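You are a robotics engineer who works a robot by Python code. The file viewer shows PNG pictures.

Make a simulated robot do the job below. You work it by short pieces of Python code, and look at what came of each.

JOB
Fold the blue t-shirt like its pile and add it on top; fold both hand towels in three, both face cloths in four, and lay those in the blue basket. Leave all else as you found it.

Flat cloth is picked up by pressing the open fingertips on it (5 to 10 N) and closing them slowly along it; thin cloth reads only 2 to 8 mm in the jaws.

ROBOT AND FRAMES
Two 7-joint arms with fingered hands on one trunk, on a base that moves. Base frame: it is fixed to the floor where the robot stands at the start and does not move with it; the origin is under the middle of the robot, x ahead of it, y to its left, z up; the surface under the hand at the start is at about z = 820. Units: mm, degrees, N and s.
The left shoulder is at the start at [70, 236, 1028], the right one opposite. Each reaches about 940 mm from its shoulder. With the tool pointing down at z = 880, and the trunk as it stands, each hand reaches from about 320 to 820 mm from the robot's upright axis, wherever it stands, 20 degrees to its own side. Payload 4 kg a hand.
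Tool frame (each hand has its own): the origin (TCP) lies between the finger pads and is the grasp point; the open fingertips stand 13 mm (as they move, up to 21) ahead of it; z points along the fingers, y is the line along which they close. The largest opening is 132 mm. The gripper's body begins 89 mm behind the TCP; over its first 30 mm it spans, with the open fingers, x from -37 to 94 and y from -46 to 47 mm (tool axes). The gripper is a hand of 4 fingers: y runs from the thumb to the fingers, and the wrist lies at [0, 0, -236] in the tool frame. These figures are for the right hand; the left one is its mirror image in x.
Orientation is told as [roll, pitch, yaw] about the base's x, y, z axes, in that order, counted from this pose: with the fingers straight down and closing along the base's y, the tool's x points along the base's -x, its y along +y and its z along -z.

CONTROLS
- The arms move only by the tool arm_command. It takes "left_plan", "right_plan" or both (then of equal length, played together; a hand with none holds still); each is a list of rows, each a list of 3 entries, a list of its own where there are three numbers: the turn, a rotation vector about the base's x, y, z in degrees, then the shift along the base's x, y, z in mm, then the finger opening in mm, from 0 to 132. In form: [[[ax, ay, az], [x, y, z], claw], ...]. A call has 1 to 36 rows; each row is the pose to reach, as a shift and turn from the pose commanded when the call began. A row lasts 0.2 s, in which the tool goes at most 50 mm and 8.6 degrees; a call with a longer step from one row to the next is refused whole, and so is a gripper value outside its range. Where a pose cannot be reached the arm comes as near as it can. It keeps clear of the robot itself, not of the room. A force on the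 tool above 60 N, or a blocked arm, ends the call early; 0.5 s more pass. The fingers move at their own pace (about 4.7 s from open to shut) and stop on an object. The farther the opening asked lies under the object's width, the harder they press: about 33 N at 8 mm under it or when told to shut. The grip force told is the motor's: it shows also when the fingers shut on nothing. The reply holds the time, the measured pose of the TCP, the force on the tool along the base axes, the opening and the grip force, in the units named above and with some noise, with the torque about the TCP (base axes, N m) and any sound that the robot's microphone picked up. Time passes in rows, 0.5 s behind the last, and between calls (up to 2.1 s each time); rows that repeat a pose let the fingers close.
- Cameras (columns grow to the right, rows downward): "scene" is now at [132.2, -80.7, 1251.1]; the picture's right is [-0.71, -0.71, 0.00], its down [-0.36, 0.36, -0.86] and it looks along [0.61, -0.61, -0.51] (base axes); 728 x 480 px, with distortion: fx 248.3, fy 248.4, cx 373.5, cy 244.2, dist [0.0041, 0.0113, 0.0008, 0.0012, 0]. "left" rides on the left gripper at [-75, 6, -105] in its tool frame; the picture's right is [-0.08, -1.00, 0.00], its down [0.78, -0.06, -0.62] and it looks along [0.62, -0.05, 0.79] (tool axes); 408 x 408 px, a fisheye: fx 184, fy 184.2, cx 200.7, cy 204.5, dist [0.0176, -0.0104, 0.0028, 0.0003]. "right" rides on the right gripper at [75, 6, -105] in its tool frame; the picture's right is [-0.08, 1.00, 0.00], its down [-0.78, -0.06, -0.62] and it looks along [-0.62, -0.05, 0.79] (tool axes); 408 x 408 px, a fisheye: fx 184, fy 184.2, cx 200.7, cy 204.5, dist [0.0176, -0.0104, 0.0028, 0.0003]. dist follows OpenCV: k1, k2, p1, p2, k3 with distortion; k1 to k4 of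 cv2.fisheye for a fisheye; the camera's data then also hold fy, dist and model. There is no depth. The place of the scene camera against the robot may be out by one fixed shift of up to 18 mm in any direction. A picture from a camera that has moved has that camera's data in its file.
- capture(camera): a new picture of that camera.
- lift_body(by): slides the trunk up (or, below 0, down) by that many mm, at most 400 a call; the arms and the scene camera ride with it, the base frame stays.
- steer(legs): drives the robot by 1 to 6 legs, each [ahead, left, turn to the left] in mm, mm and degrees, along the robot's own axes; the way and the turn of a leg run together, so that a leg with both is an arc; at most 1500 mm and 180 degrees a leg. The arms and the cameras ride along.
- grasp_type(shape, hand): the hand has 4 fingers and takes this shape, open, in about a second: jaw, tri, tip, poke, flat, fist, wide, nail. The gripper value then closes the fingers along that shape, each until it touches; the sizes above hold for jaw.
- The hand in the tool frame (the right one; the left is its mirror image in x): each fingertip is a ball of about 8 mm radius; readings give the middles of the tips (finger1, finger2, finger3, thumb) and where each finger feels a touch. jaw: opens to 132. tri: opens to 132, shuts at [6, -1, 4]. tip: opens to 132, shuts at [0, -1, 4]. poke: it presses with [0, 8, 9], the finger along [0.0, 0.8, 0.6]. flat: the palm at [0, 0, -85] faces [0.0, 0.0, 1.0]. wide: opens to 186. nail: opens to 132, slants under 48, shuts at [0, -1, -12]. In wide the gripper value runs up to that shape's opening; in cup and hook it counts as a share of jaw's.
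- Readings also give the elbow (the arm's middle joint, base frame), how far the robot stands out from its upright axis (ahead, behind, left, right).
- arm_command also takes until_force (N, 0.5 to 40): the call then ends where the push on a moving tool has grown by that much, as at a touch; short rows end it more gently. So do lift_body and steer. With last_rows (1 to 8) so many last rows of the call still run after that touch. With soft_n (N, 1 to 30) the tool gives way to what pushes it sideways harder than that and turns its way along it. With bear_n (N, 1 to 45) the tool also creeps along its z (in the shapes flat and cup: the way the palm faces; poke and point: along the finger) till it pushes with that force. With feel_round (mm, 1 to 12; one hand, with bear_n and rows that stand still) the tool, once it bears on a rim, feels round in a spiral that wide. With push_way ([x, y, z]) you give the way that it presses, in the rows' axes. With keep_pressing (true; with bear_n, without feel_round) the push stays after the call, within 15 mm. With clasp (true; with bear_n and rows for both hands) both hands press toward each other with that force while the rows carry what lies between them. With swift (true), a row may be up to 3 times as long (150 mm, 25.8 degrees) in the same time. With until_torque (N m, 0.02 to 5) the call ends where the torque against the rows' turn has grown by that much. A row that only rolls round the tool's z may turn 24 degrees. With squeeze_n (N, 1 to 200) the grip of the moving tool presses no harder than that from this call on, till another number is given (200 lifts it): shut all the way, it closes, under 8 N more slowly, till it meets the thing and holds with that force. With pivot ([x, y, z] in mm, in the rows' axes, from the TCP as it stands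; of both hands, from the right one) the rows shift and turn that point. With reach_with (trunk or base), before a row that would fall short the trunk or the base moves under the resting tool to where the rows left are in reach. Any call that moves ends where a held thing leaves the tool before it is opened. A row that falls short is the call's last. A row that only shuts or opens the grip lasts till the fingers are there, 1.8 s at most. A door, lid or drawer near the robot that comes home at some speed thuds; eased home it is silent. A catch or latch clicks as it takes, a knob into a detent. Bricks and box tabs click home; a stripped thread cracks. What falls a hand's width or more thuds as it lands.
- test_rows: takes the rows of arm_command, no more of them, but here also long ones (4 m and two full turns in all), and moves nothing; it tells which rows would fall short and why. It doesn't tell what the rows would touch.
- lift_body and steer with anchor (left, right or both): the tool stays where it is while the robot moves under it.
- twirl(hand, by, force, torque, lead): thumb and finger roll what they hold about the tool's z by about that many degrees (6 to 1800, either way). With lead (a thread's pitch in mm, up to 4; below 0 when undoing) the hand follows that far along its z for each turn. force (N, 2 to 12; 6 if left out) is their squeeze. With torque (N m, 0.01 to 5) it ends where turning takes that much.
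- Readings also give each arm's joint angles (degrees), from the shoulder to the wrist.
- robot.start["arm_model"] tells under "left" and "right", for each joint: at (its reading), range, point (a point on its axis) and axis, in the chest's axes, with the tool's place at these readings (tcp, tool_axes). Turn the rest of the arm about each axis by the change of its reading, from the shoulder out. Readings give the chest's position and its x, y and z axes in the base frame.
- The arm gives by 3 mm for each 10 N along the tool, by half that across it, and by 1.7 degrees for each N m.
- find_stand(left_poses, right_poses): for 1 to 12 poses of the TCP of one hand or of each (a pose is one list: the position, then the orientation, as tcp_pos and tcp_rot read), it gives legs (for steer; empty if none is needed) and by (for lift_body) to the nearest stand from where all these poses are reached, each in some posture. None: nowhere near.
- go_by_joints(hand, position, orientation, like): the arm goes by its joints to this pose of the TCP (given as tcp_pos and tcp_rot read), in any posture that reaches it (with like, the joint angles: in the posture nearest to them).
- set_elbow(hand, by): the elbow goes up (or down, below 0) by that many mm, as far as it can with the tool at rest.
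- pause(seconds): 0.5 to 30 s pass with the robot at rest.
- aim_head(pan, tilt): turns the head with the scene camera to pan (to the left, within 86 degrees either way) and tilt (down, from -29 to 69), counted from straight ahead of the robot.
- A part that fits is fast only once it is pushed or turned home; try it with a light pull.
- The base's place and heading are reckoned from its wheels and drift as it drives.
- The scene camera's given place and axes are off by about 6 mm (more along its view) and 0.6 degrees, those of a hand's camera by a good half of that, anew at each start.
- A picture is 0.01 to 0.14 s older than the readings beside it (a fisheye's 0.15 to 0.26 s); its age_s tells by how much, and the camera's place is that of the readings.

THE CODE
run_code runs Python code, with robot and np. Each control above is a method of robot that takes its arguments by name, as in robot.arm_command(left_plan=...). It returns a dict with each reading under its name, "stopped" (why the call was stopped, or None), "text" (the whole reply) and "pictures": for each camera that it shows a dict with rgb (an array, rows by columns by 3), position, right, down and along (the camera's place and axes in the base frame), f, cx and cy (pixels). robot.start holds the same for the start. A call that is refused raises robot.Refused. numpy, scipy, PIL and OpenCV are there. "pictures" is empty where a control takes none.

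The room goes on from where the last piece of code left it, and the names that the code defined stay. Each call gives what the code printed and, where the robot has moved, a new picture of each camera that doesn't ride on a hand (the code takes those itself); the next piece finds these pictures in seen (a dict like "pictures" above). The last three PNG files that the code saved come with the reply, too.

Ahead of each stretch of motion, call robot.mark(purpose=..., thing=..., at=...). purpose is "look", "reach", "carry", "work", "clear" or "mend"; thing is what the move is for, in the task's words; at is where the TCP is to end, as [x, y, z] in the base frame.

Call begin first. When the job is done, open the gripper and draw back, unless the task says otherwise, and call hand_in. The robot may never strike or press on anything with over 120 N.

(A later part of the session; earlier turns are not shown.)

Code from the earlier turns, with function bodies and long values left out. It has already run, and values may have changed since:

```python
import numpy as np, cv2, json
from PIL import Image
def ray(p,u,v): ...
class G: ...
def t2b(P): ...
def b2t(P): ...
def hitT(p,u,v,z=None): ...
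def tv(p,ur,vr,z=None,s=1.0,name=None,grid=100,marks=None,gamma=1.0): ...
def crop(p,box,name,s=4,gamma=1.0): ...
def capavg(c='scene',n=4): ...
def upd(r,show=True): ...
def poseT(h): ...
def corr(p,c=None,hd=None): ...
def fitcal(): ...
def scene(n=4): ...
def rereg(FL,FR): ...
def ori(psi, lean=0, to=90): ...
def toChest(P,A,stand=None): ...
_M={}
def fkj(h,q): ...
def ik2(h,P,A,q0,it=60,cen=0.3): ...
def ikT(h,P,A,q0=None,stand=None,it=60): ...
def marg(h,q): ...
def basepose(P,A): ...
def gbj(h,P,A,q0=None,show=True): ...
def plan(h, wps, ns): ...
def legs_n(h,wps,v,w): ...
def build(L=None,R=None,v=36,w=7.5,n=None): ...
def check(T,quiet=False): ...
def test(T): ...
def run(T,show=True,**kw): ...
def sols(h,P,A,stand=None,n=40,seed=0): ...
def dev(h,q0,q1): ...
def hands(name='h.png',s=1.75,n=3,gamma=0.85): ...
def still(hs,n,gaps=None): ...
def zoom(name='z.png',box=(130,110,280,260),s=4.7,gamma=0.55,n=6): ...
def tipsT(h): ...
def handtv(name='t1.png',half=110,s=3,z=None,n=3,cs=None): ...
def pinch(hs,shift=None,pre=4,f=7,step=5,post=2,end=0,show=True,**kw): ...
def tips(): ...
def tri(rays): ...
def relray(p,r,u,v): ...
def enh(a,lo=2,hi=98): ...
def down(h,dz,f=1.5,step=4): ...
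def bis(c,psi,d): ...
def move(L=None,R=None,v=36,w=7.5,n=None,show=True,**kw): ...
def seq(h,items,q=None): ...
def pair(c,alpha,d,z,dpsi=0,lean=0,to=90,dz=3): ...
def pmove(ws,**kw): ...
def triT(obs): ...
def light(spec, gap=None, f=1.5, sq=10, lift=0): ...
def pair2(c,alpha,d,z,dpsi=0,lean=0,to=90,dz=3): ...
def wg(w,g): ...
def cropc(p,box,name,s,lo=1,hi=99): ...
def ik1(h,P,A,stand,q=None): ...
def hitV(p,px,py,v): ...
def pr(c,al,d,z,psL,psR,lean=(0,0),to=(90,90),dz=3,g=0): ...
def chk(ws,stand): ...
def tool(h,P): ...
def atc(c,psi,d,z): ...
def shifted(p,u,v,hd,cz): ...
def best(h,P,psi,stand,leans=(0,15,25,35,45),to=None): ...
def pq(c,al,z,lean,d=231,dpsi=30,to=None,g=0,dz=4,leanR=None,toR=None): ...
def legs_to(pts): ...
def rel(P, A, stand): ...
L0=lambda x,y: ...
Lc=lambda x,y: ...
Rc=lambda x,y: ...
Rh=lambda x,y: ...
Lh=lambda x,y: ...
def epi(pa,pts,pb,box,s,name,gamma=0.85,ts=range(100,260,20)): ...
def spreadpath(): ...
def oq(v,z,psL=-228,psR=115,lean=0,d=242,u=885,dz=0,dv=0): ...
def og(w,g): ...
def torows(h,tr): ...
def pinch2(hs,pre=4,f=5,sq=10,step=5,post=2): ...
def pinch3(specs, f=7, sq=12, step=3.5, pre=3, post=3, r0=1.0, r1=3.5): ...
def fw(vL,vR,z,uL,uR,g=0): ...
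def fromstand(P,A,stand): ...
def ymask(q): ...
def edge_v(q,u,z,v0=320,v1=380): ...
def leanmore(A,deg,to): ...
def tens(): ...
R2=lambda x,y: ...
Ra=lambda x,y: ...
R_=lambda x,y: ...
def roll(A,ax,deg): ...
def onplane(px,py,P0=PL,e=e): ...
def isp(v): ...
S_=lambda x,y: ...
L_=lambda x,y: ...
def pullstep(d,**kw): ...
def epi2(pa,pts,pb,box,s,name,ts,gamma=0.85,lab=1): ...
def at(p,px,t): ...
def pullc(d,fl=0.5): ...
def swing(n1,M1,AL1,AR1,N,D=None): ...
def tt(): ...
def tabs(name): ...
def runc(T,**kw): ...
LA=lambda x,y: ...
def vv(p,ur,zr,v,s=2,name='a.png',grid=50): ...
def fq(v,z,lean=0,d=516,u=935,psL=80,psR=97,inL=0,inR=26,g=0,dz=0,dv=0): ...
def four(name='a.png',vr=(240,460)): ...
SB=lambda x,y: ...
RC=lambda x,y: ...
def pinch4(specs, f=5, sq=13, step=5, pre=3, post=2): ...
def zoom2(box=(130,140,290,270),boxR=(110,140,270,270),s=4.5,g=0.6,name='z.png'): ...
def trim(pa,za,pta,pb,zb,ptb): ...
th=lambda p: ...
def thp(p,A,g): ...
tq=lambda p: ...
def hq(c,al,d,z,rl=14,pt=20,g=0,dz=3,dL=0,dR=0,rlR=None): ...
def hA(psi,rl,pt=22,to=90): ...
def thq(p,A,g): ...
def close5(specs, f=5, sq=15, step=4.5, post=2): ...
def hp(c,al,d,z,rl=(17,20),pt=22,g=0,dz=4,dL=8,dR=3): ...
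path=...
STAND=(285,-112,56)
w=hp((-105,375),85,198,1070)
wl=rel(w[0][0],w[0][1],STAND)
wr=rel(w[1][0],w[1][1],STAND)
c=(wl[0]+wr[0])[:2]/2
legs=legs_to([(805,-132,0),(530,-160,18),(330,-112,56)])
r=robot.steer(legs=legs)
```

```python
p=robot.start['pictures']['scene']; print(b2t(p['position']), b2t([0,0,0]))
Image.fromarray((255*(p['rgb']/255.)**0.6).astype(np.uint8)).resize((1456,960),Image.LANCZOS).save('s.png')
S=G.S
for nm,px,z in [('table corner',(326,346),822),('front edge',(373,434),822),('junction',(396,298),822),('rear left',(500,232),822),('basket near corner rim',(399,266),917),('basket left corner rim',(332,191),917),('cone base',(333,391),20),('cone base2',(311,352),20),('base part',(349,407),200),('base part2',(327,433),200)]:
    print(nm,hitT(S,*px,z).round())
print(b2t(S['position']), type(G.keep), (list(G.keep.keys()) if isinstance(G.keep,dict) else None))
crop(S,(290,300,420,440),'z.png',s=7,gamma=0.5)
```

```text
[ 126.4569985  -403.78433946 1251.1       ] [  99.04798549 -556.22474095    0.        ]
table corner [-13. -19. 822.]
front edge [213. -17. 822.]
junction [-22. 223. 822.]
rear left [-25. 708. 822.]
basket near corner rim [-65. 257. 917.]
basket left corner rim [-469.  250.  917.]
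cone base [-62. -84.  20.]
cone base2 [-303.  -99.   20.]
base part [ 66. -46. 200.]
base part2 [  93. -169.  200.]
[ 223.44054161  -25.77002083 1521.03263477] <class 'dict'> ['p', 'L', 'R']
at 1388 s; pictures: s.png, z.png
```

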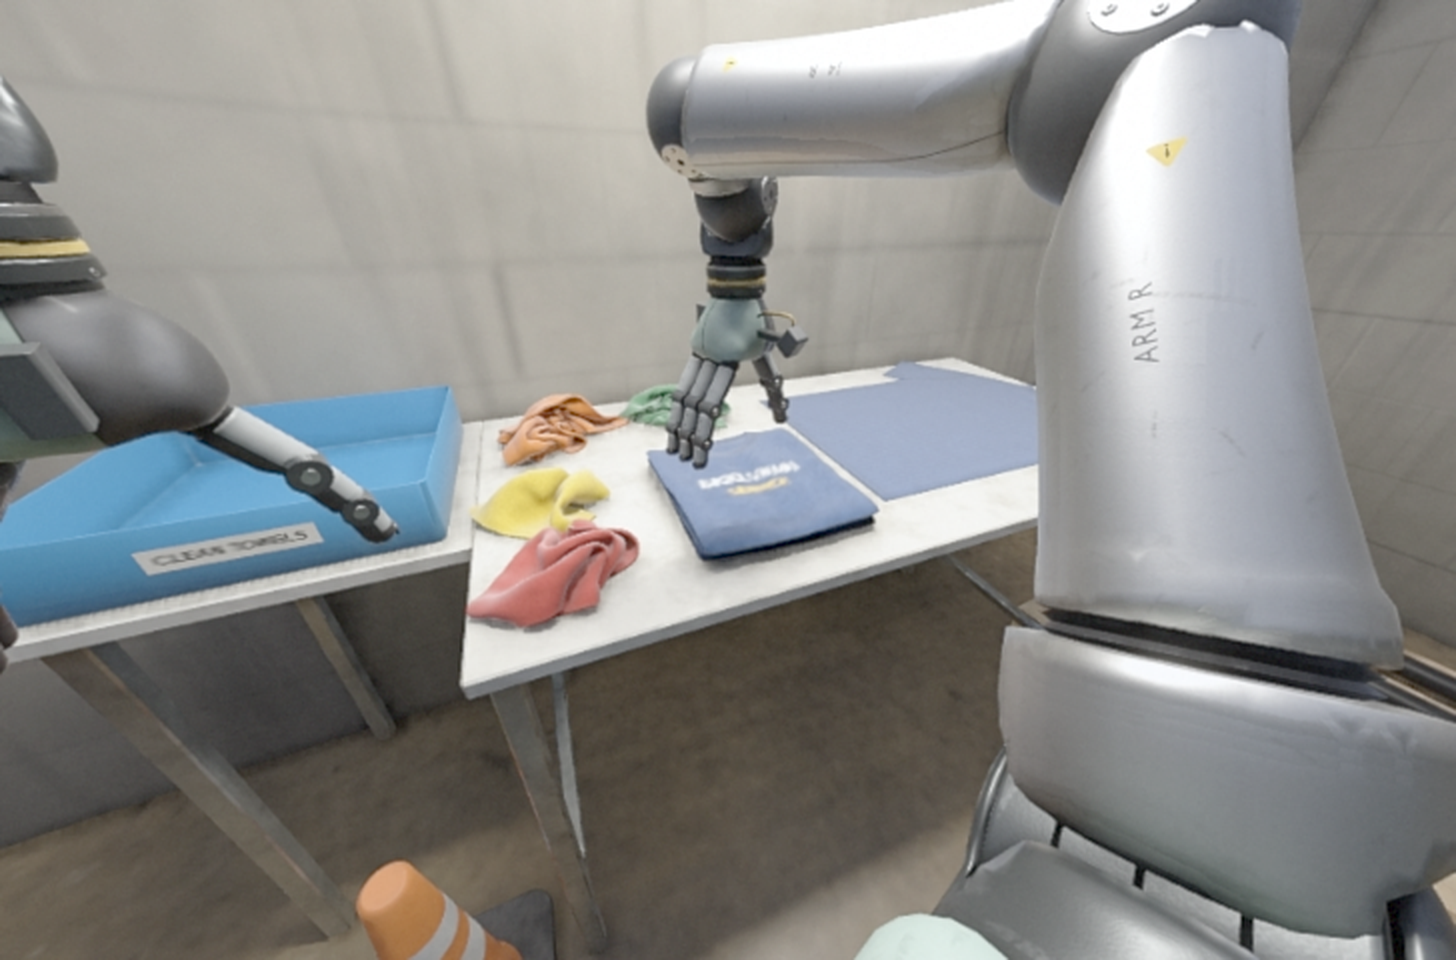

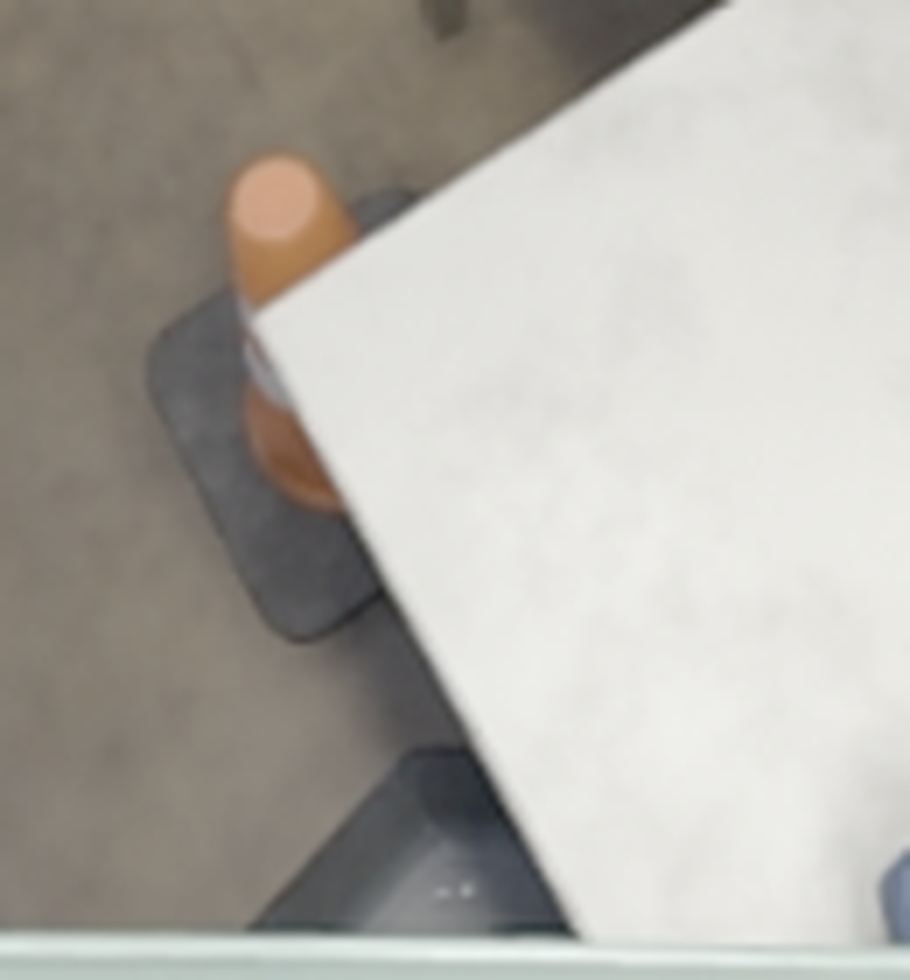

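```python
p=robot.start['pictures']['scene']
p=dict(p); 
for k in ('dist','fy','model'): print(k,p.get(k) is not None)
c0=hitT(p,233,343,822); print('corner',c0.round())
for px in [(293,477),(303,470),(300,475)]: print('foot',(hitT(p,*px,0)-c0).round())
for px in [(245,347),(264,341)]: print('leg top',(hitT(p,*px,790)-c0).round())
crop(p,(220,320,330,480),'z.png',s=6,gamma=0.5)
a=tv(G.S,(-500,50),(200,750),z=917,s=1.25,grid=50,gamma=0.7); b=tv(G.R,(-500,50),(200,750),z=855,s=1.25,grid=50,gamma=0.8)
Image.fromarray(np.hstack([a,b])).save('a.png')
a=tv(G.S,(-500,50),(200,750),z=855,s=1.25,grid=50,gamma=0.7); b=tv(G.L,(-500,50),(200,750),z=917,s=1.25,grid=50,gamma=0.8)
Image.fromarray(np.hstack([a,b])).save('b.png')
```

```text
dist True
fy True
model True
corner [  2.  19. 822.]
foot [  -1.   50. -822.]
foot [  37.   55. -822.]
foot [  24.   45. -822.]
leg top [ 15.  10. -32.]
leg top [ 53.   9. -32.]
at 1388 s; pictures: z.png, a.png, b.png
```

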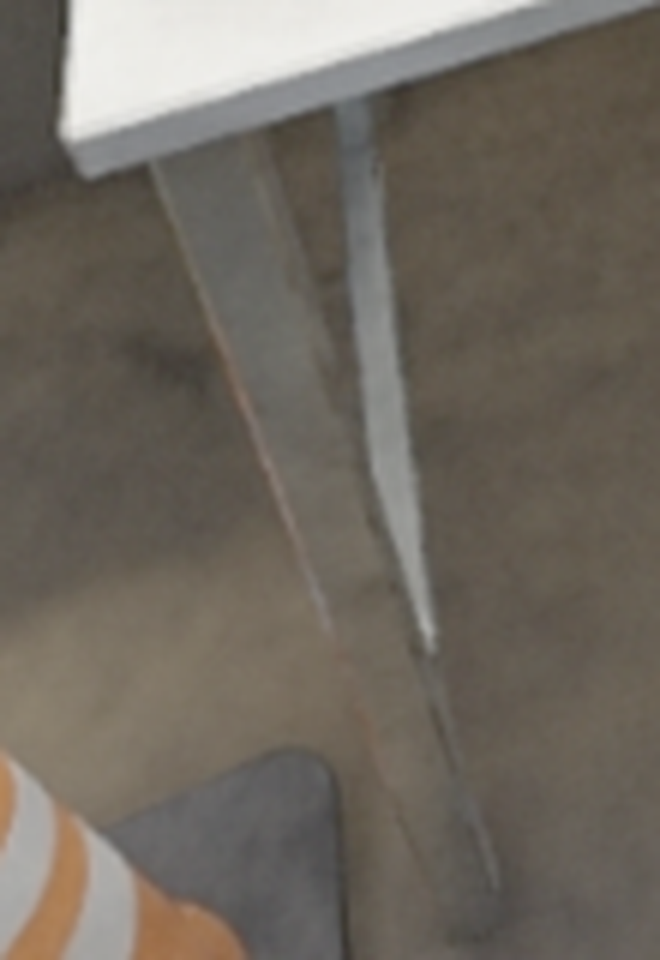

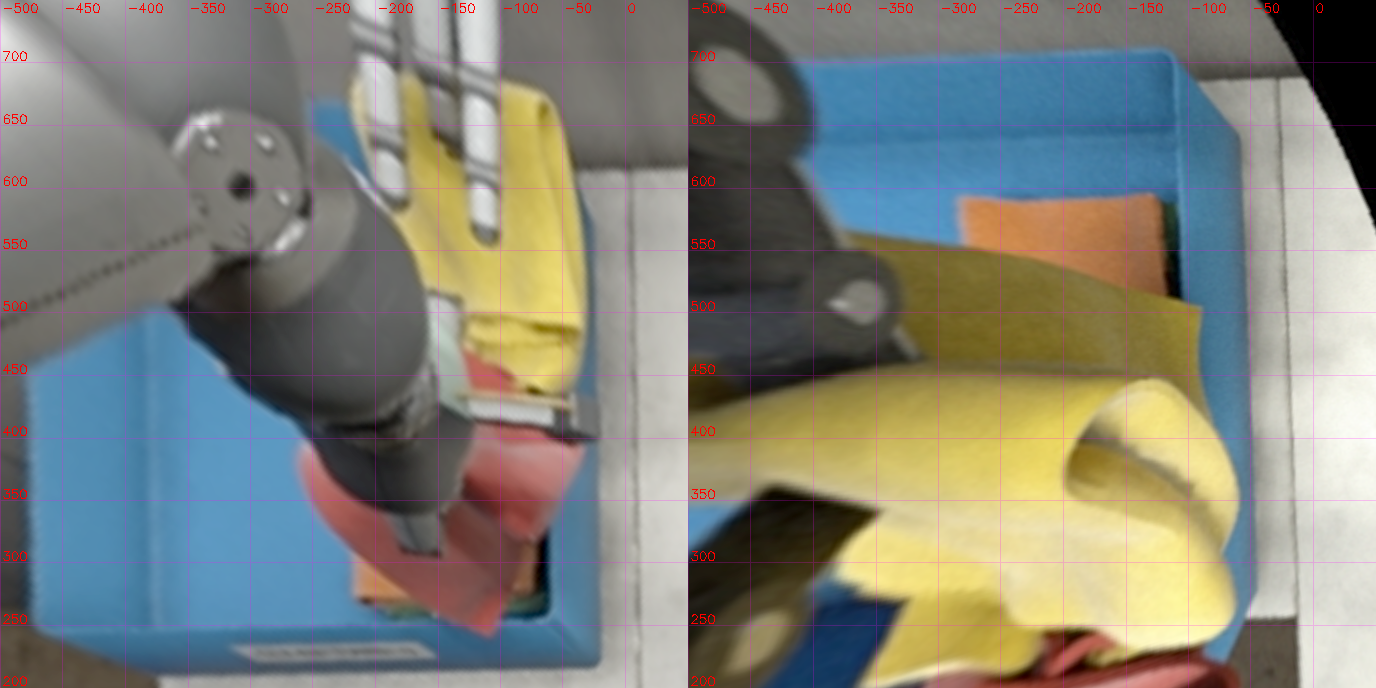

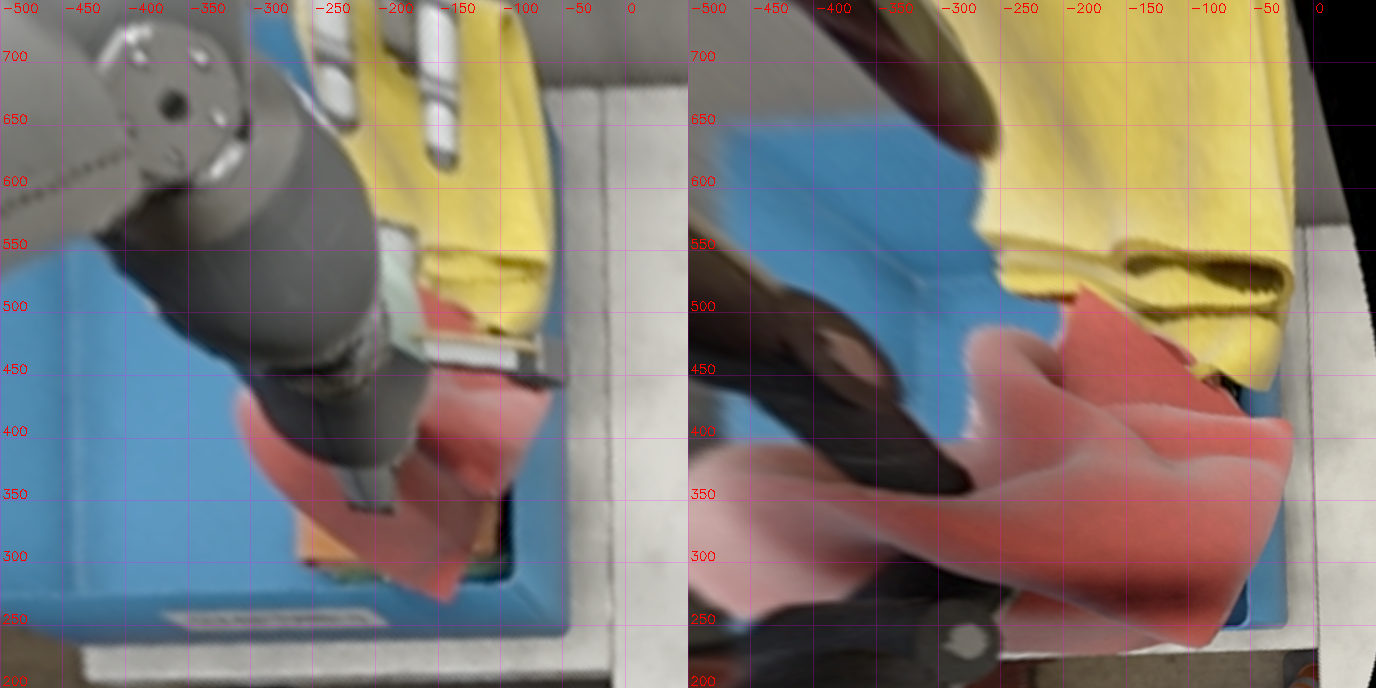

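```python
path=[hp((-262,425),84,186,1000,rl=(22,10),pt=34),hp((-262,428),84,188,962,rl=(22,10),pt=34),hp((-222,432),84,198,922,rl=(22,10),pt=28),hp((-183,435),84,208,885,rl=(20,10),pt=23),hp((-183,435),84,245,890,rl=(18,8),pt=23)]
for stand in [(339,-111,56.6,1240),(339,-111,61,1240),(339,-111,64,1220),(325,-111,61,1220)]:
    print(stand); chk(path,stand)
print(_M['left']['lo'],_M['left']['hi'])
```

```text
(339, -111, 56.6, 1240)
   left (339, -111, 56.6, 1240) [-272.  333. 1000.] err 0 0 m 26 [102, 3, -111, 71, -55, -19, 96]
   left (339, -111, 56.6, 1240) [-272.  335.  962.] err 0 0 m 27 [95, 4, -107, 68, -54, -25, 90]
   left (339, -111, 56.6, 1240) [-232.  334.  922.] err 0 0 m 27 [91, 4, -103, 69, -56, -25, 92]
   left (339, -111, 56.6, 1240) [-194.  332.  885.] err 0 0 m 24 [87, 1, -102, 68, -58, -24, 95]
   left (339, -111, 56.6, 1240) [-196.  313.  890.] err 0 0 m 24 [90, 2, -105, 71, -60, -22, 99]
   right (339, -111, 56.6, 1240) [-252.  517. 1004.] err 0 0 m 28 [98, 17, -119, 32, -43, 39, 4]
   right (339, -111, 56.6, 1240) [-252.  521.  966.] err 0 0 m 26 [94, 16, -121, 29, -38, 39, 5]
   right (339, -111, 56.6, 1240) [-212.  530.  926.] err 0 0 m 24 [92, 17, -123, 30, -42, 41, 2]
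   right (339, -111, 56.6, 1240) [-172.  538.  889.] err 0 0 m 24 [90, 19, -123, 31, -46, 40, -1]
   right (339, -111, 56.6, 1240) [-170.  557.  894.] err 0 0 m 20 [91, 18, -127, 28, -44, 42, 0]
(339, -111, 61, 1240)
   left (339, -111, 61, 1240) [-272.  333. 1000.] err 0 0 m 20 [100, -3, -108, 64, -55, -18, 91]
   left (339, -111, 61, 1240) [-272.  335.  962.] err 0 0 m 21 [93, -2, -103, 62, -54, -25, 85]
   left (339, -111, 61, 1240) [-232.  334.  922.] err 0 0 m 21 [88, -2, -99, 63, -56, -26, 86]
   left (339, -111, 61, 1240) [-194.  332.  885.] err 0 0 m 18 [84, -5, -98, 61, -59, -25, 88]
   left (339, -111, 61, 1240) [-196.  313.  890.] err 0 0 m 20 [86, -3, -99, 65, -61, -24, 92]
   right (339, -111, 61, 1240) [-252.  517. 1004.] err 0 0 m 34 [99, 28, -113, 42, -47, 31, 1]
   right (339, -111, 61, 1240) [-252.  521.  966.] err 0 0 m 35 [95, 27, -112, 39, -44, 31, -1]
   right (339, -111, 61, 1240) [-212.  530.  926.] err 0 0 m 33 [93, 28, -114, 40, -48, 32, -3]
   right (339, -111, 61, 1240) [-172.  538.  889.] err 0 0 m 32 [91, 30, -115, 41, -50, 32, -5]
   right (339, -111, 61, 1240) [-170.  557.  894.] err 0 0 m 30 [91, 29, -117, 37, -51, 32, -6]
(339, -111, 64, 1220)
   left (339, -111, 64, 1220) [-272.  333. 1000.] err 0 0 m 16 [101, -7, -107, 60, -55, -16, 89]
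   left (339, -111, 64, 1220) [-272.  335.  962.] err 0 0 m 16 [94, -7, -102, 58, -55, -23, 82]
   left (339, -111, 64, 1220) [-232.  334.  922.] err 0 0 m 16 [89, -7, -97, 59, -57, -24, 83]
   left (339, -111, 64, 1220) [-194.  332.  885.] err 0 0 m 14 [85, -9, -96, 58, -60, -24, 86]
   left (339, -111, 64, 1220) [-196.  313.  890.] err 0 0 m 15 [88, -8, -98, 61, -62, -22, 90]
   right (339, -111, 64, 1220) [-252.  517. 1004.] err 0 0 m 35 [102, 34, -112, 48, -49, 29, 1]
   right (339, -111, 64, 1220) [-252.  521.  966.] err 0 0 m 37 [97, 34, -110, 46, -47, 27, 0]
   right (339, -111, 64, 1220) [-212.  530.  926.] err 0 0 m 34 [96, 35, -112, 47, -50, 28, -2]
   right (339, -111, 64, 1220) [-172.  538.  889.] err 0 0 m 31 [94, 37, -114, 48, -53, 28, -4]
   right (339, -111, 64, 1220) [-170.  557.  894.] err 0 0 m 31 [94, 37, -115, 45, -53, 29, -6]
(325, -111, 61, 1220)
   left (325, -111, 61, 1220) [-272.  333. 1000.] err 0 0 m 20 [103, -3, -109, 67, -57, -17, 95]
   left (325, -111, 61, 1220) [-272.  335.  962.] err 0 0 m 20 [96, -3, -105, 65, -56, -24, 90]
   left (325, -111, 61, 1220) [-232.  334.  922.] err 0 0 m 20 [92, -3, -102, 66, -58, -24, 91]
   left (325, -111, 61, 1220) [-194.  332.  885.] err 0 0 m 17 [89, -6, -101, 65, -60, -22, 94]
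   left (325, -111, 61, 1220) [-196.  313.  890.] err 0 0 m 19 [91, -4, -104, 68, -62, -20, 99]
   right (325, -111, 61, 1220) [-252.  517. 1004.] err 0 0 m 35 [101, 31, -112, 48, -49, 29, 1]
   right (325, -111, 61, 1220) [-252.  521.  966.] err 0 0 m 36 [97, 31, -111, 46, -47, 28, 0]
   right (325, -111, 61, 1220) [-212.  530.  926.] err 0 0 m 34 [96, 32, -113, 46, -50, 29, -2]
   right (325, -111, 61, 1220) [-172.  538.  889.] err 0 0 m 32 [94, 34, -114, 48, -52, 29, -4]
   right (325, -111, 61, 1220) [-170.  557.  894.] err 0 0 m 31 [94, 34, -115, 45, -53, 29, -6]
[ -66.  -23. -147.    2.  -84. -115. -172.] [170. 147. 147. 144.  84. 115. 172.]
at 1388 s; pictures: none, as the robot has not moved
```

```python
import linecache,re
out=[]
for i in range(1,470):
    ls=linecache.getlines(f'code{i}')
    for l in ls:
        if 'lift_body' in l or ('steer(' in l): out.append((i,l.strip()[:170]))
for o in out: print(o)
```

```text
(6, 'upd(robot.lift_body(by=270),False)')
(6, 'upd(robot.steer(legs=[l]),False)')
(12, 'upd(robot.lift_body(by=115),False)')
(12, 'upd(robot.steer(legs=[leg_to(877,-190)]),False)')
(30, "upd(robot.steer(legs=[leg_to(873,-60)],anchor='both'))")
(45, 'upd(robot.steer(legs=[leg_to(876,-28)]),False)')
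(45, 'upd(robot.lift_body(by=-40),False)')
(52, 'upd(robot.steer(legs=[leg_to(680,-95)]),False)')
(55, 'upd(robot.steer(legs=[leg_to(928,-95)]))')
(62, 'upd(robot.lift_body(by=70))')
(63, 'upd(robot.steer(legs=[leg_to(410,-175)]))')
(65, 'upd(robot.steer(legs=[leg_to(905,-295)]))')
(74, 'upd(robot.steer(legs=[leg_to(900,-42)]),False)')
(74, 'upd(robot.lift_body(by=-75))')
(92, 'upd(robot.steer(legs=[leg_to(880,-235)]))')
(103, 'upd(robot.steer(legs=[leg_to(413,-443,0)]))')
(104, 'upd(robot.steer(legs=[leg_to(424,-245,0)]))')
(110, 'upd(robot.steer(legs=[leg_to(430,-70,0)]))')
(114, 'upd(robot.steer(legs=[leg_to(515,-40,0)]),False)')
(114, 'upd(robot.lift_body(by=-95))')
(118, 'upd(robot.lift_body(by=110))')
(121, 'upd(robot.steer(legs=[leg_to(910,-115,0)]),False)')
(165, 'upd(robot.steer(legs=legs_to([(530,-160,18),(342,-112,57)])))')
(173, 'upd(robot.steer(legs=[leg_to(*stand)]))')
(178, 'upd(robot.steer(legs=[leg_to(*stand)]))')
(185, 'upd(robot.lift_body(by=70),False)')
(222, "upd(robot.lift_body(by=-70,anchor='both'),False)")
(226, 'upd(robot.lift_body(by=-30),True)')
(247, 'upd(robot.lift_body(by=-29),False)')
(247, 'upd(robot.steer(legs=lg))')
(306, 'r=upd(robot.steer(legs=legs_to([(530,-165,18),(805,-130,0)])),True)')
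(366, "r=upd(robot.steer(legs=[leg_to(935,-122,0)],anchor='both'),False); print(r['stopped'],tens())")
(366, 'r=upd(robot.lift_body(by=-48),False)')
(431, 'r=robot.steer(legs=legs); upd(r)')
(435, "if 'lift_body' in l or ('steer(' in l): out.append((i,l.strip()[:170]))")
at 1388 s; pictures: none, as the robot has not moved
```

```python
def onsph(p,px,C,R):
    o=np.array(p['position']); d=ray(p,*px); d=d/np.linalg.norm(d); c=t2b(C)-o; b=c@d; q=b*b-(c@c-R*R)
    if q<0: return None
    return [b2t(o+d*t).round() for t in (b-np.sqrt(q),b+np.sqrt(q))]
PL,_=poseT('left'); PR,_=poseT('right')
G.S=scene(8); G.L=capavg('left',6); G.R=capavg('right',6)
print('yellow tip',onsph(G.R,(135,108.5),PR,128))
print('red tip',onsph(G.S,(386,258),PL,128))
crop(G.S,(365,175,515,285),'s.png',s=9,gamma=0.8)
crop(G.R,(110,60,390,250),'y.png',s=4.8,gamma=0.85)
crop(G.L,(0,40,290,250),'z.png',s=4.6,gamma=0.85)
```

```text
yellow tip [array([  58.,  497., 1136.]), array([-40., 502., 950.])]
red tip [array([  -8.,  161., 1100.]), array([-90., 226., 952.])]
at 1388 s; pictures: s.png, y.png, z.png
```

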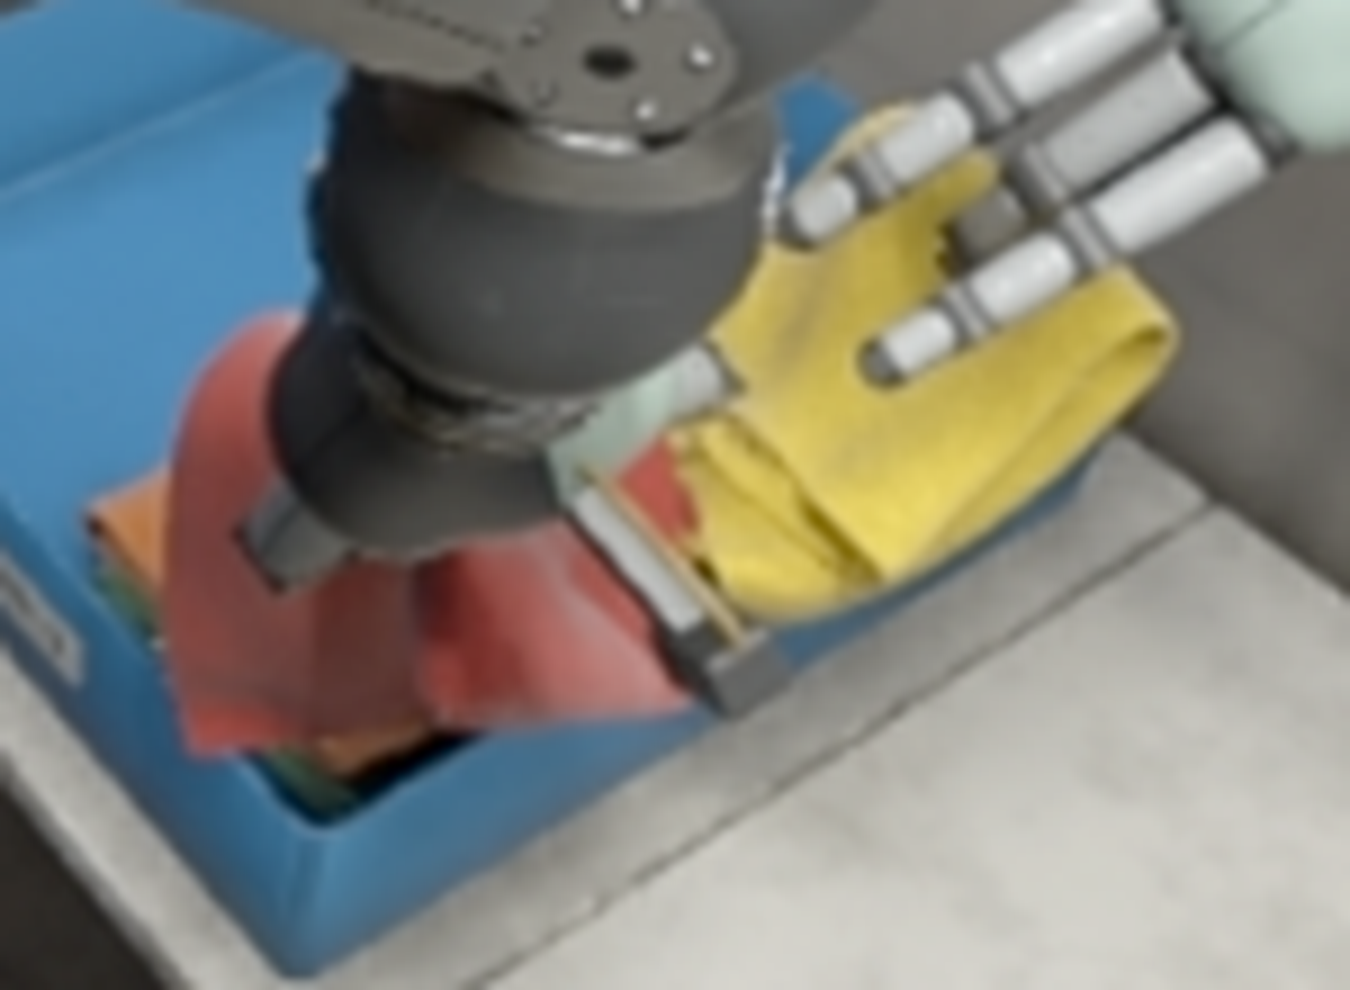

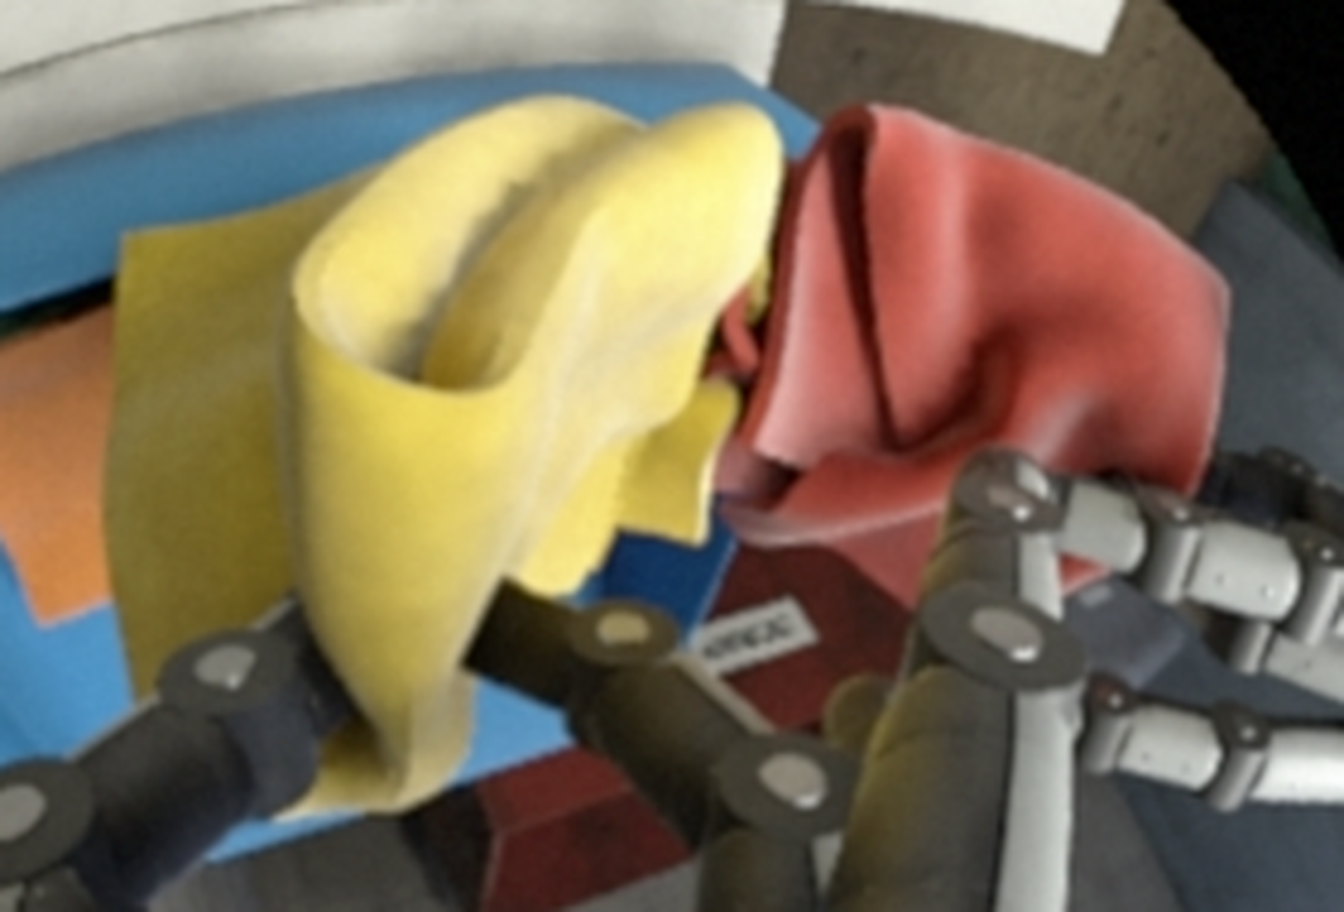

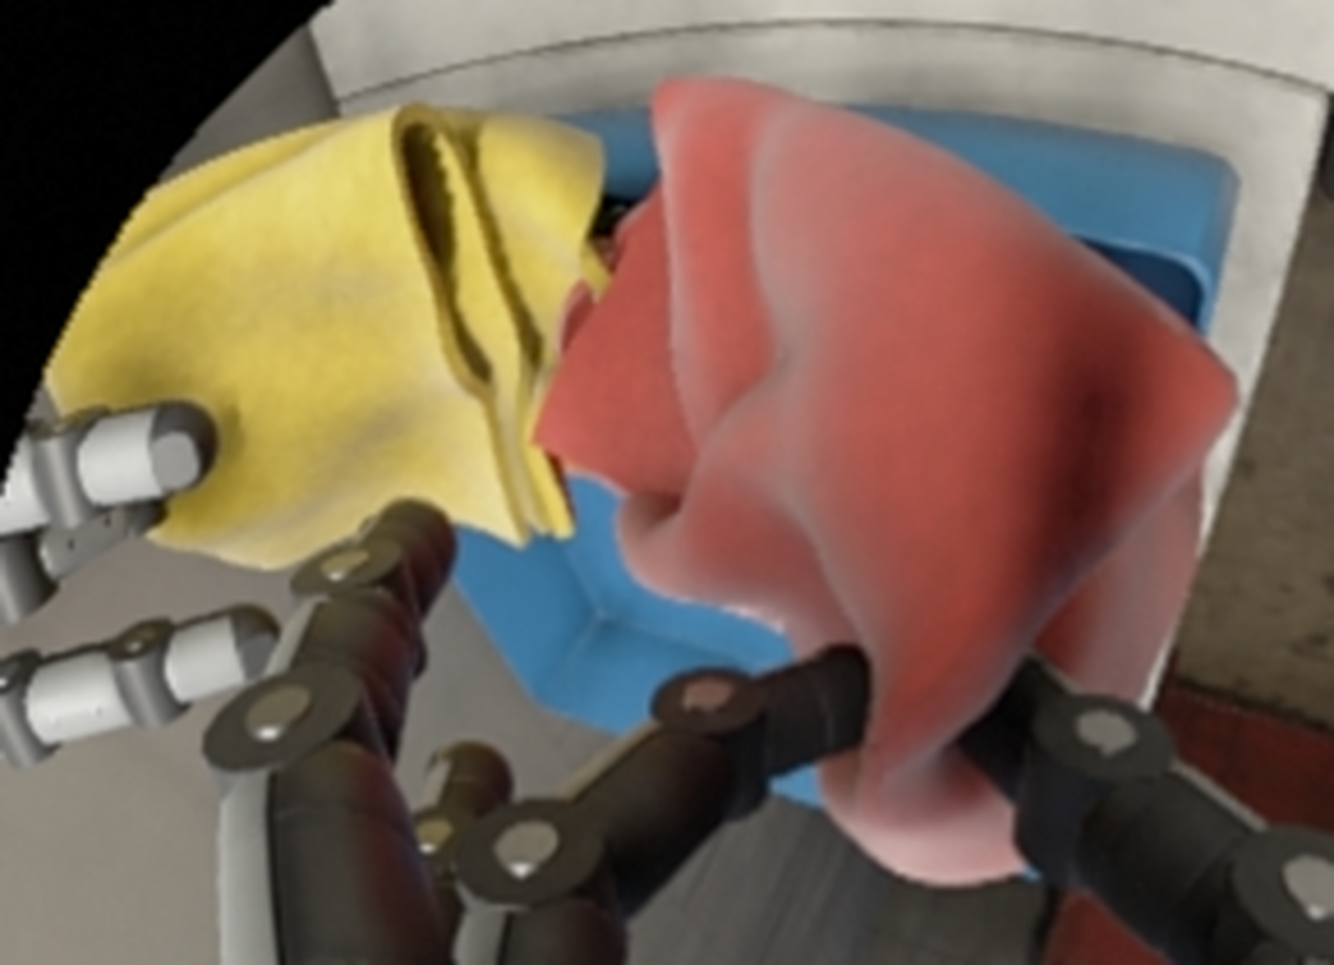

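```python
def wq(R,L,rlR=12,rlL=22,pt=24,al=86,gR=0,gL=0):
    return ((L,hA(al+8,rlL,pt,al+90),gL),(R,hA(al+183,rlR,pt,al+90),gR))
W0=wq((-248,362,990),(-262,186,1055),rlR=18,rlL=18,pt=26)
W1=wq((-230,415,955),(-245,252,1048),rlR=16,rlL=20,pt=26)
W2=wq((-206,478,918),(-220,326,1020),rlR=14,rlL=23,pt=25)
W3=wq((-184,536,888),(-196,391,988),rlR=11,rlL=25,pt=24)
W4=wq((-184,560,930),(-191,436,990),rlR=8,rlL=25,pt=24)
W5=wq((-100,480,1060),(-194,330,884),rlR=8,rlL=18,pt=23)
chk([W0,W1,W2,W3,W4,W5],(339,-111,56.6,1252))
up=lambda w,d: tuple(((a[0],a[1],a[2]+d),b,c) for a,b,c in w)
chk([up(W0,85)],(339,-111,56.6,1337))
```

```text
left (339, -111, 56.6, 1252) [-262  186 1055] err 0 0 m 24 [118, 21, -117, 99, -60, -8, 110]
   left (339, -111, 56.6, 1252) [-245  252 1048] err 0 0 m 25 [114, 12, -115, 89, -59, -8, 110]
   left (339, -111, 56.6, 1252) [-220  326 1020] err 0 0 m 26 [107, 3, -111, 76, -57, -11, 107]
   left (339, -111, 56.6, 1252) [-196  391  988] err 0 0 m 17 [98, -6, -106, 60, -57, -14, 99]
   left (339, -111, 56.6, 1252) [-191  436  990] err 0 0 m 6 [93, -17, -100, 40, -58, -14, 87]
   left (339, -111, 56.6, 1252) [-194  330  884] err 0 0 m 21 [86, -2, -103, 64, -60, -24, 97]
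   right (339, -111, 56.6, 1252) [-248  362  990] err 0 0 m 34 [99, 17, -112, 53, -50, 31, 12]
   right (339, -111, 56.6, 1252) [-230  415  955] err 0 0 m 34 [96, 19, -113, 48, -48, 32, 6]
   right (339, -111, 56.6, 1252) [-206  478  918] err 0 0 m 28 [92, 18, -119, 36, -47, 39, 0]
   right (339, -111, 56.6, 1252) [-184  536  888] err 0 0 m 16 [88, 15, -131, 25, -36, 49, 4]
   right (339, -111, 56.6, 1252) [-184  560  930] err 0 0 m 13 [92, 15, -134, 24, -38, 50, 4]
   right (339, -111, 56.6, 1252) [-100  480 1060] err 0 0 m 25 [114, 41, -117, 76, -59, 25, 9]
   left (339, -111, 56.6, 1337) [-262  186 1140] err 0 0 m 24 [118, 21, -117, 99, -60, -8, 110]
   right (339, -111, 56.6, 1337) [-248  362 1075] err 0 0 m 34 [99, 17, -112, 53, -50, 31, 12]
at 1388 s; pictures: none, as the robot has not moved
```

```python
robot.mark(purpose="carry",thing="yellow face cloth onto the towels",at=t2b((-184,532,886)).tolist())
pmove([wq((-150,415,1082),(-164,226,1110),rlR=19,rlL=17,pt=24),up(W0,100)],v=26,w=4,show=False)
r=robot.lift_body(by=-100); upd(r); print(tens())
G.S=scene(4); hands('h.png',gamma=0.8); crop(G.S,(270,140,520,320),'s.png',s=5.5,gamma=0.8)
```

```text
t 1393.0 base uv [ 339. -111.] hd 56.6 chest z 1237.5
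  left [-262.3  184.4 1056.6] y [0.08 0.94 0.34] z [-0.43  0.34 -0.84] gap 11.0 gf 6.8 F [ 0.2  0.2 -0.4] q [118, 23, -113, 100, -64, -8, 109]
  right [-248.5  359.9  991.1] y [ 0.11 -0.96  0.25] z [-0.42 -0.28 -0.86] gap 10.1 gf 6.2 F [ 0.8 -0.1 -0.2] q [100, 19, -110, 56, -52, 30, 12]
(187.8, 0.3, 11.0, 10.1)
at 1394 s; pictures: scene, h.png, s.png
```

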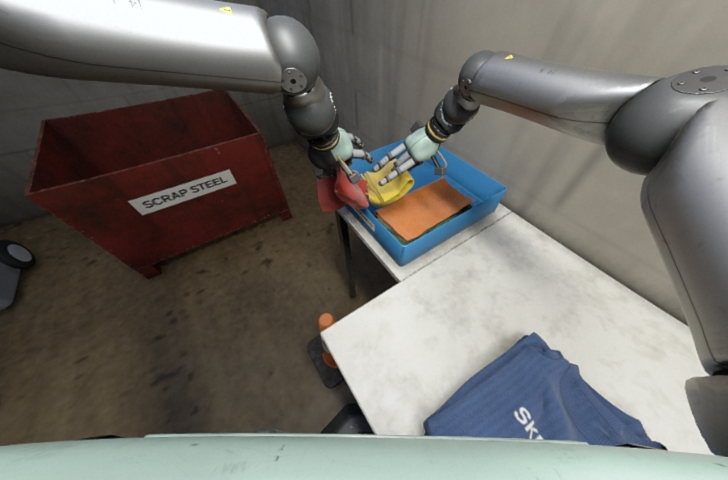

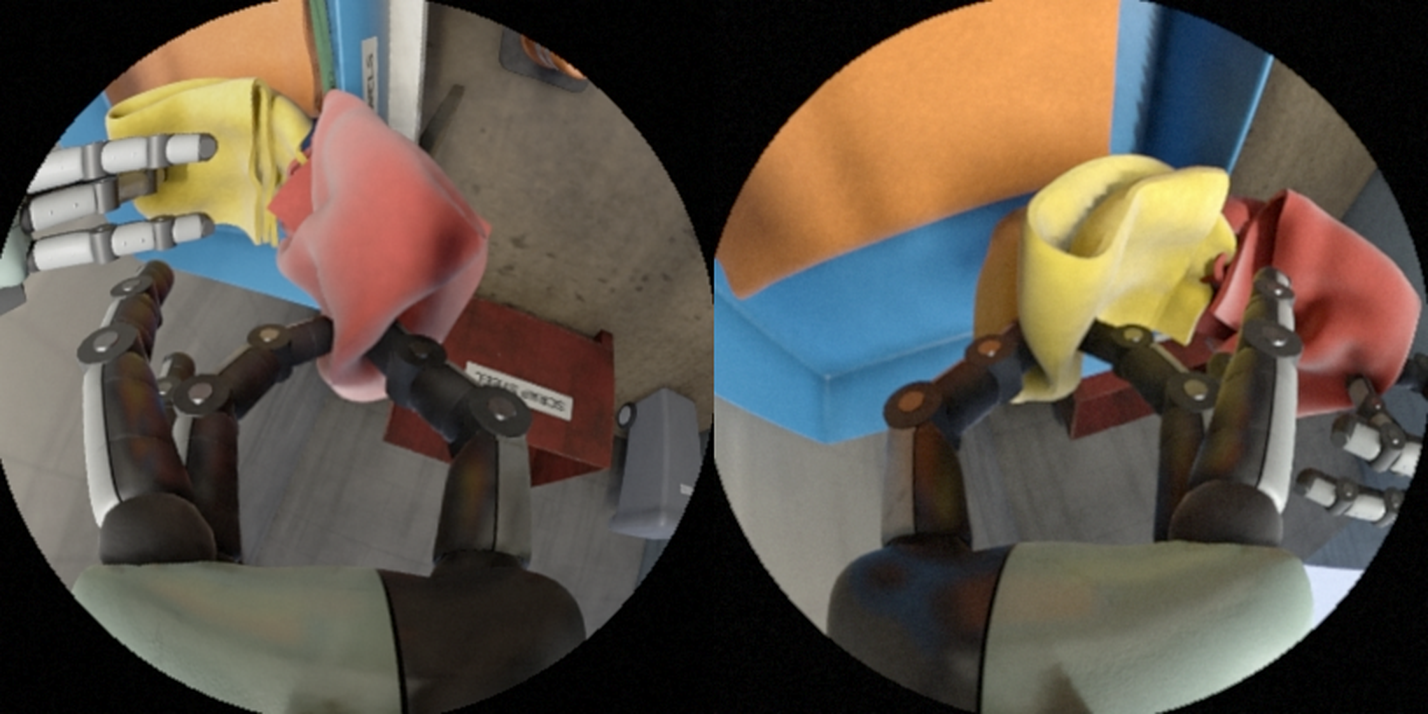

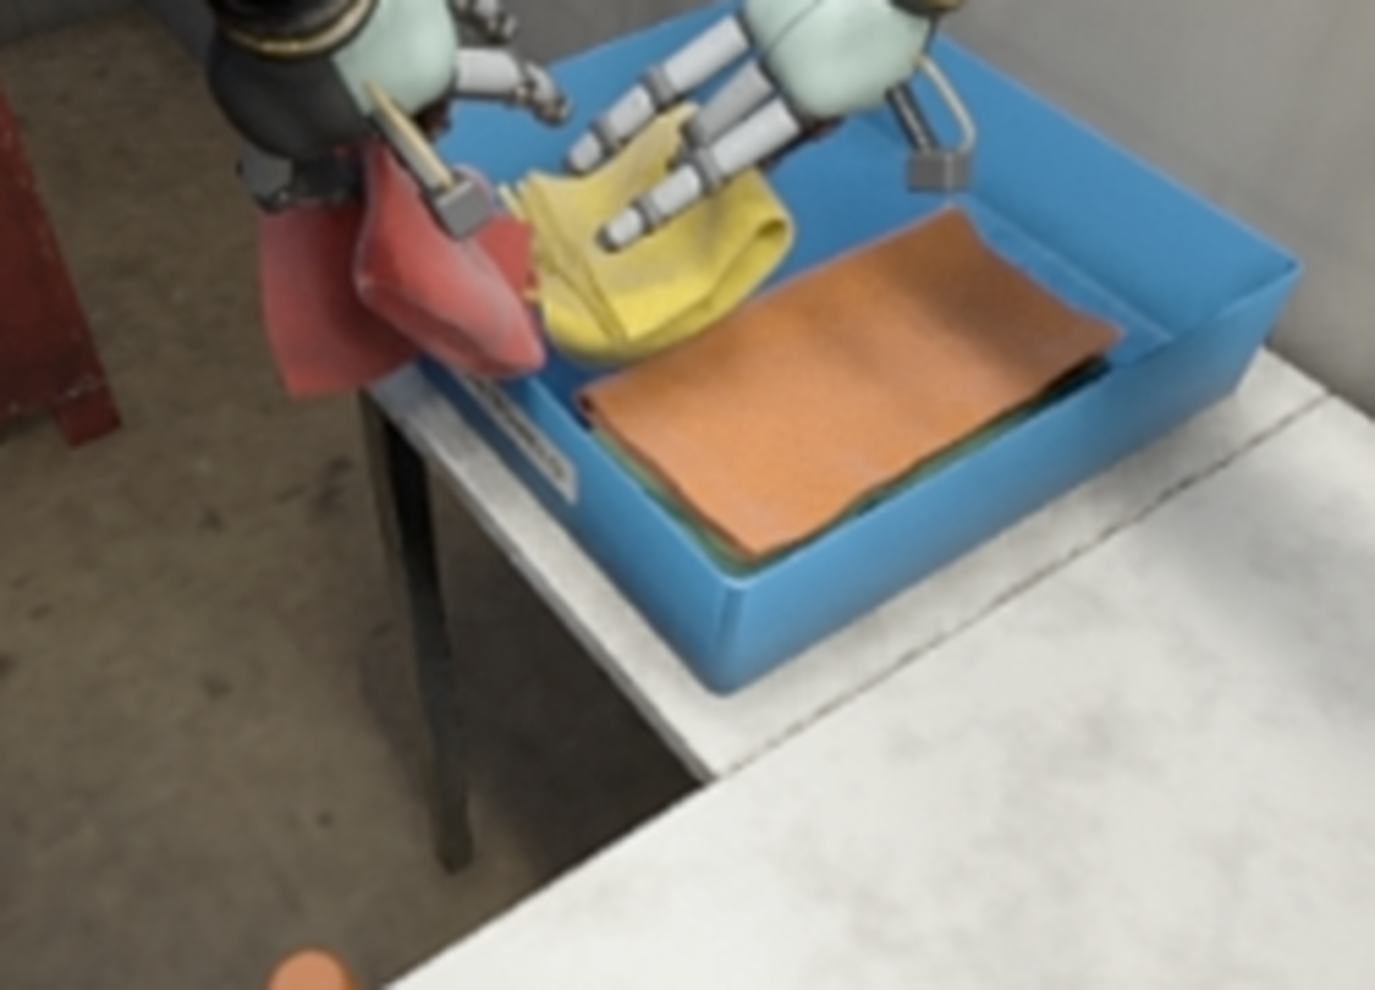

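```python
a=tv(G.S,(-400,0),(220,700),z=860,s=1.7,grid=50,gamma=0.8); b=tv(G.R,(-400,0),(220,700),z=860,s=1.7,grid=50,gamma=0.9)
Image.fromarray(np.hstack([a,b])).save('a.png')
sp=lambda x,y:(G.S,270+x/5.5-.5,140+y/5.5-.5); rp=lambda x,y:(G.R,x/1.75-408-.5,y/1.75-.5); lp=lambda x,y:(G.L,x/1.75-.5,y/1.75-.5)
print('stack far-left',triT([sp(958,207),rp(742,297)]))
print('rim far-left',hitT(*rp(826,443),917).round(),'rim far right',hitT(*sp(1299,262),917).round(),'near right',hitT(*sp(735,580),917).round())
print('yellow upper tube corner',triT([sp(630,338),rp(1222,172),lp(258,78)]))
print('red tip',onsph(G.S,sp(293,396)[1:],poseT('left')[0],128))
print('red front inner',triT([sp(535,370),lp(328,92),rp(1288,192)]))
```

```text
stack far-left (array([-346.,  709.,  765.]), [3.3, 3.3])
rim far-left [-490.  649.  917.] rim far right [-72. 670. 917.] near right [-65. 257. 917.]
yellow upper tube corner (array([-195.,  283.,  953.]), [3.4, 1.8, 4.2])
red tip [array([-169.,   99., 1035.]), array([-265.,  130.,  941.])]
red front inner (array([-202.,  234.,  956.]), [1.5, 1.3, 1.8])
at 1394 s; pictures: a.png
```

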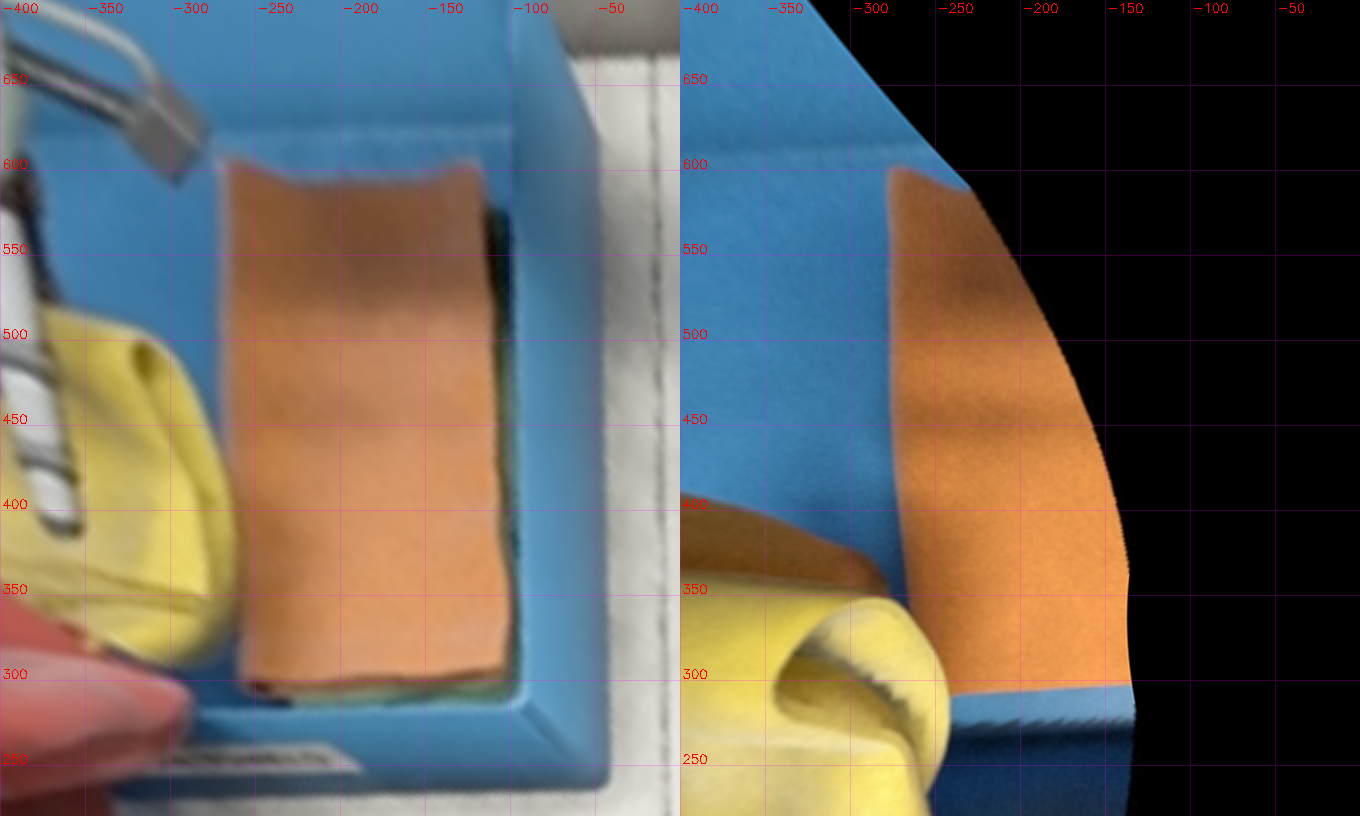

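```python
Wa=wq((-226,364,982),(-241,192,1056),rlR=18,rlL=18,pt=26)
W1=wq((-216,418,950),(-231,257,1048),rlR=16,rlL=20,pt=26)
W2=wq((-201,478,919),(-215,326,1020),rlR=14,rlL=23,pt=25)
pmove([Wa,W1,W2],v=16,w=4); print(tens())
G.S=scene(4); hands('h.png',gamma=0.85); crop(G.S,(330,120,520,280),'s.png',s=7,gamma=0.8)
```

```text
t 1396.9 base uv [ 339. -111.] hd 56.6 chest z 1237.6
  left [-215.   326.4 1018.8] y [0.12 0.9  0.41] z [-0.42  0.42 -0.81] gap 9.9 gf 6.7 F [-0.3  0.2 -0.6] q [110, 3, -113, 80, -57, -10, 110]
  right [-201.7  479.4  918.2] y [ 0.08 -0.98  0.2 ] z [-0.42 -0.21 -0.88] gap 10.1 gf 6.4 F [0.3 0.  0. ] q [95, 22, -117, 44, -48, 35, 1]
(183.6, 0.5, 9.9, 10.1)
at 1398 s; pictures: scene, h.png, s.png
```

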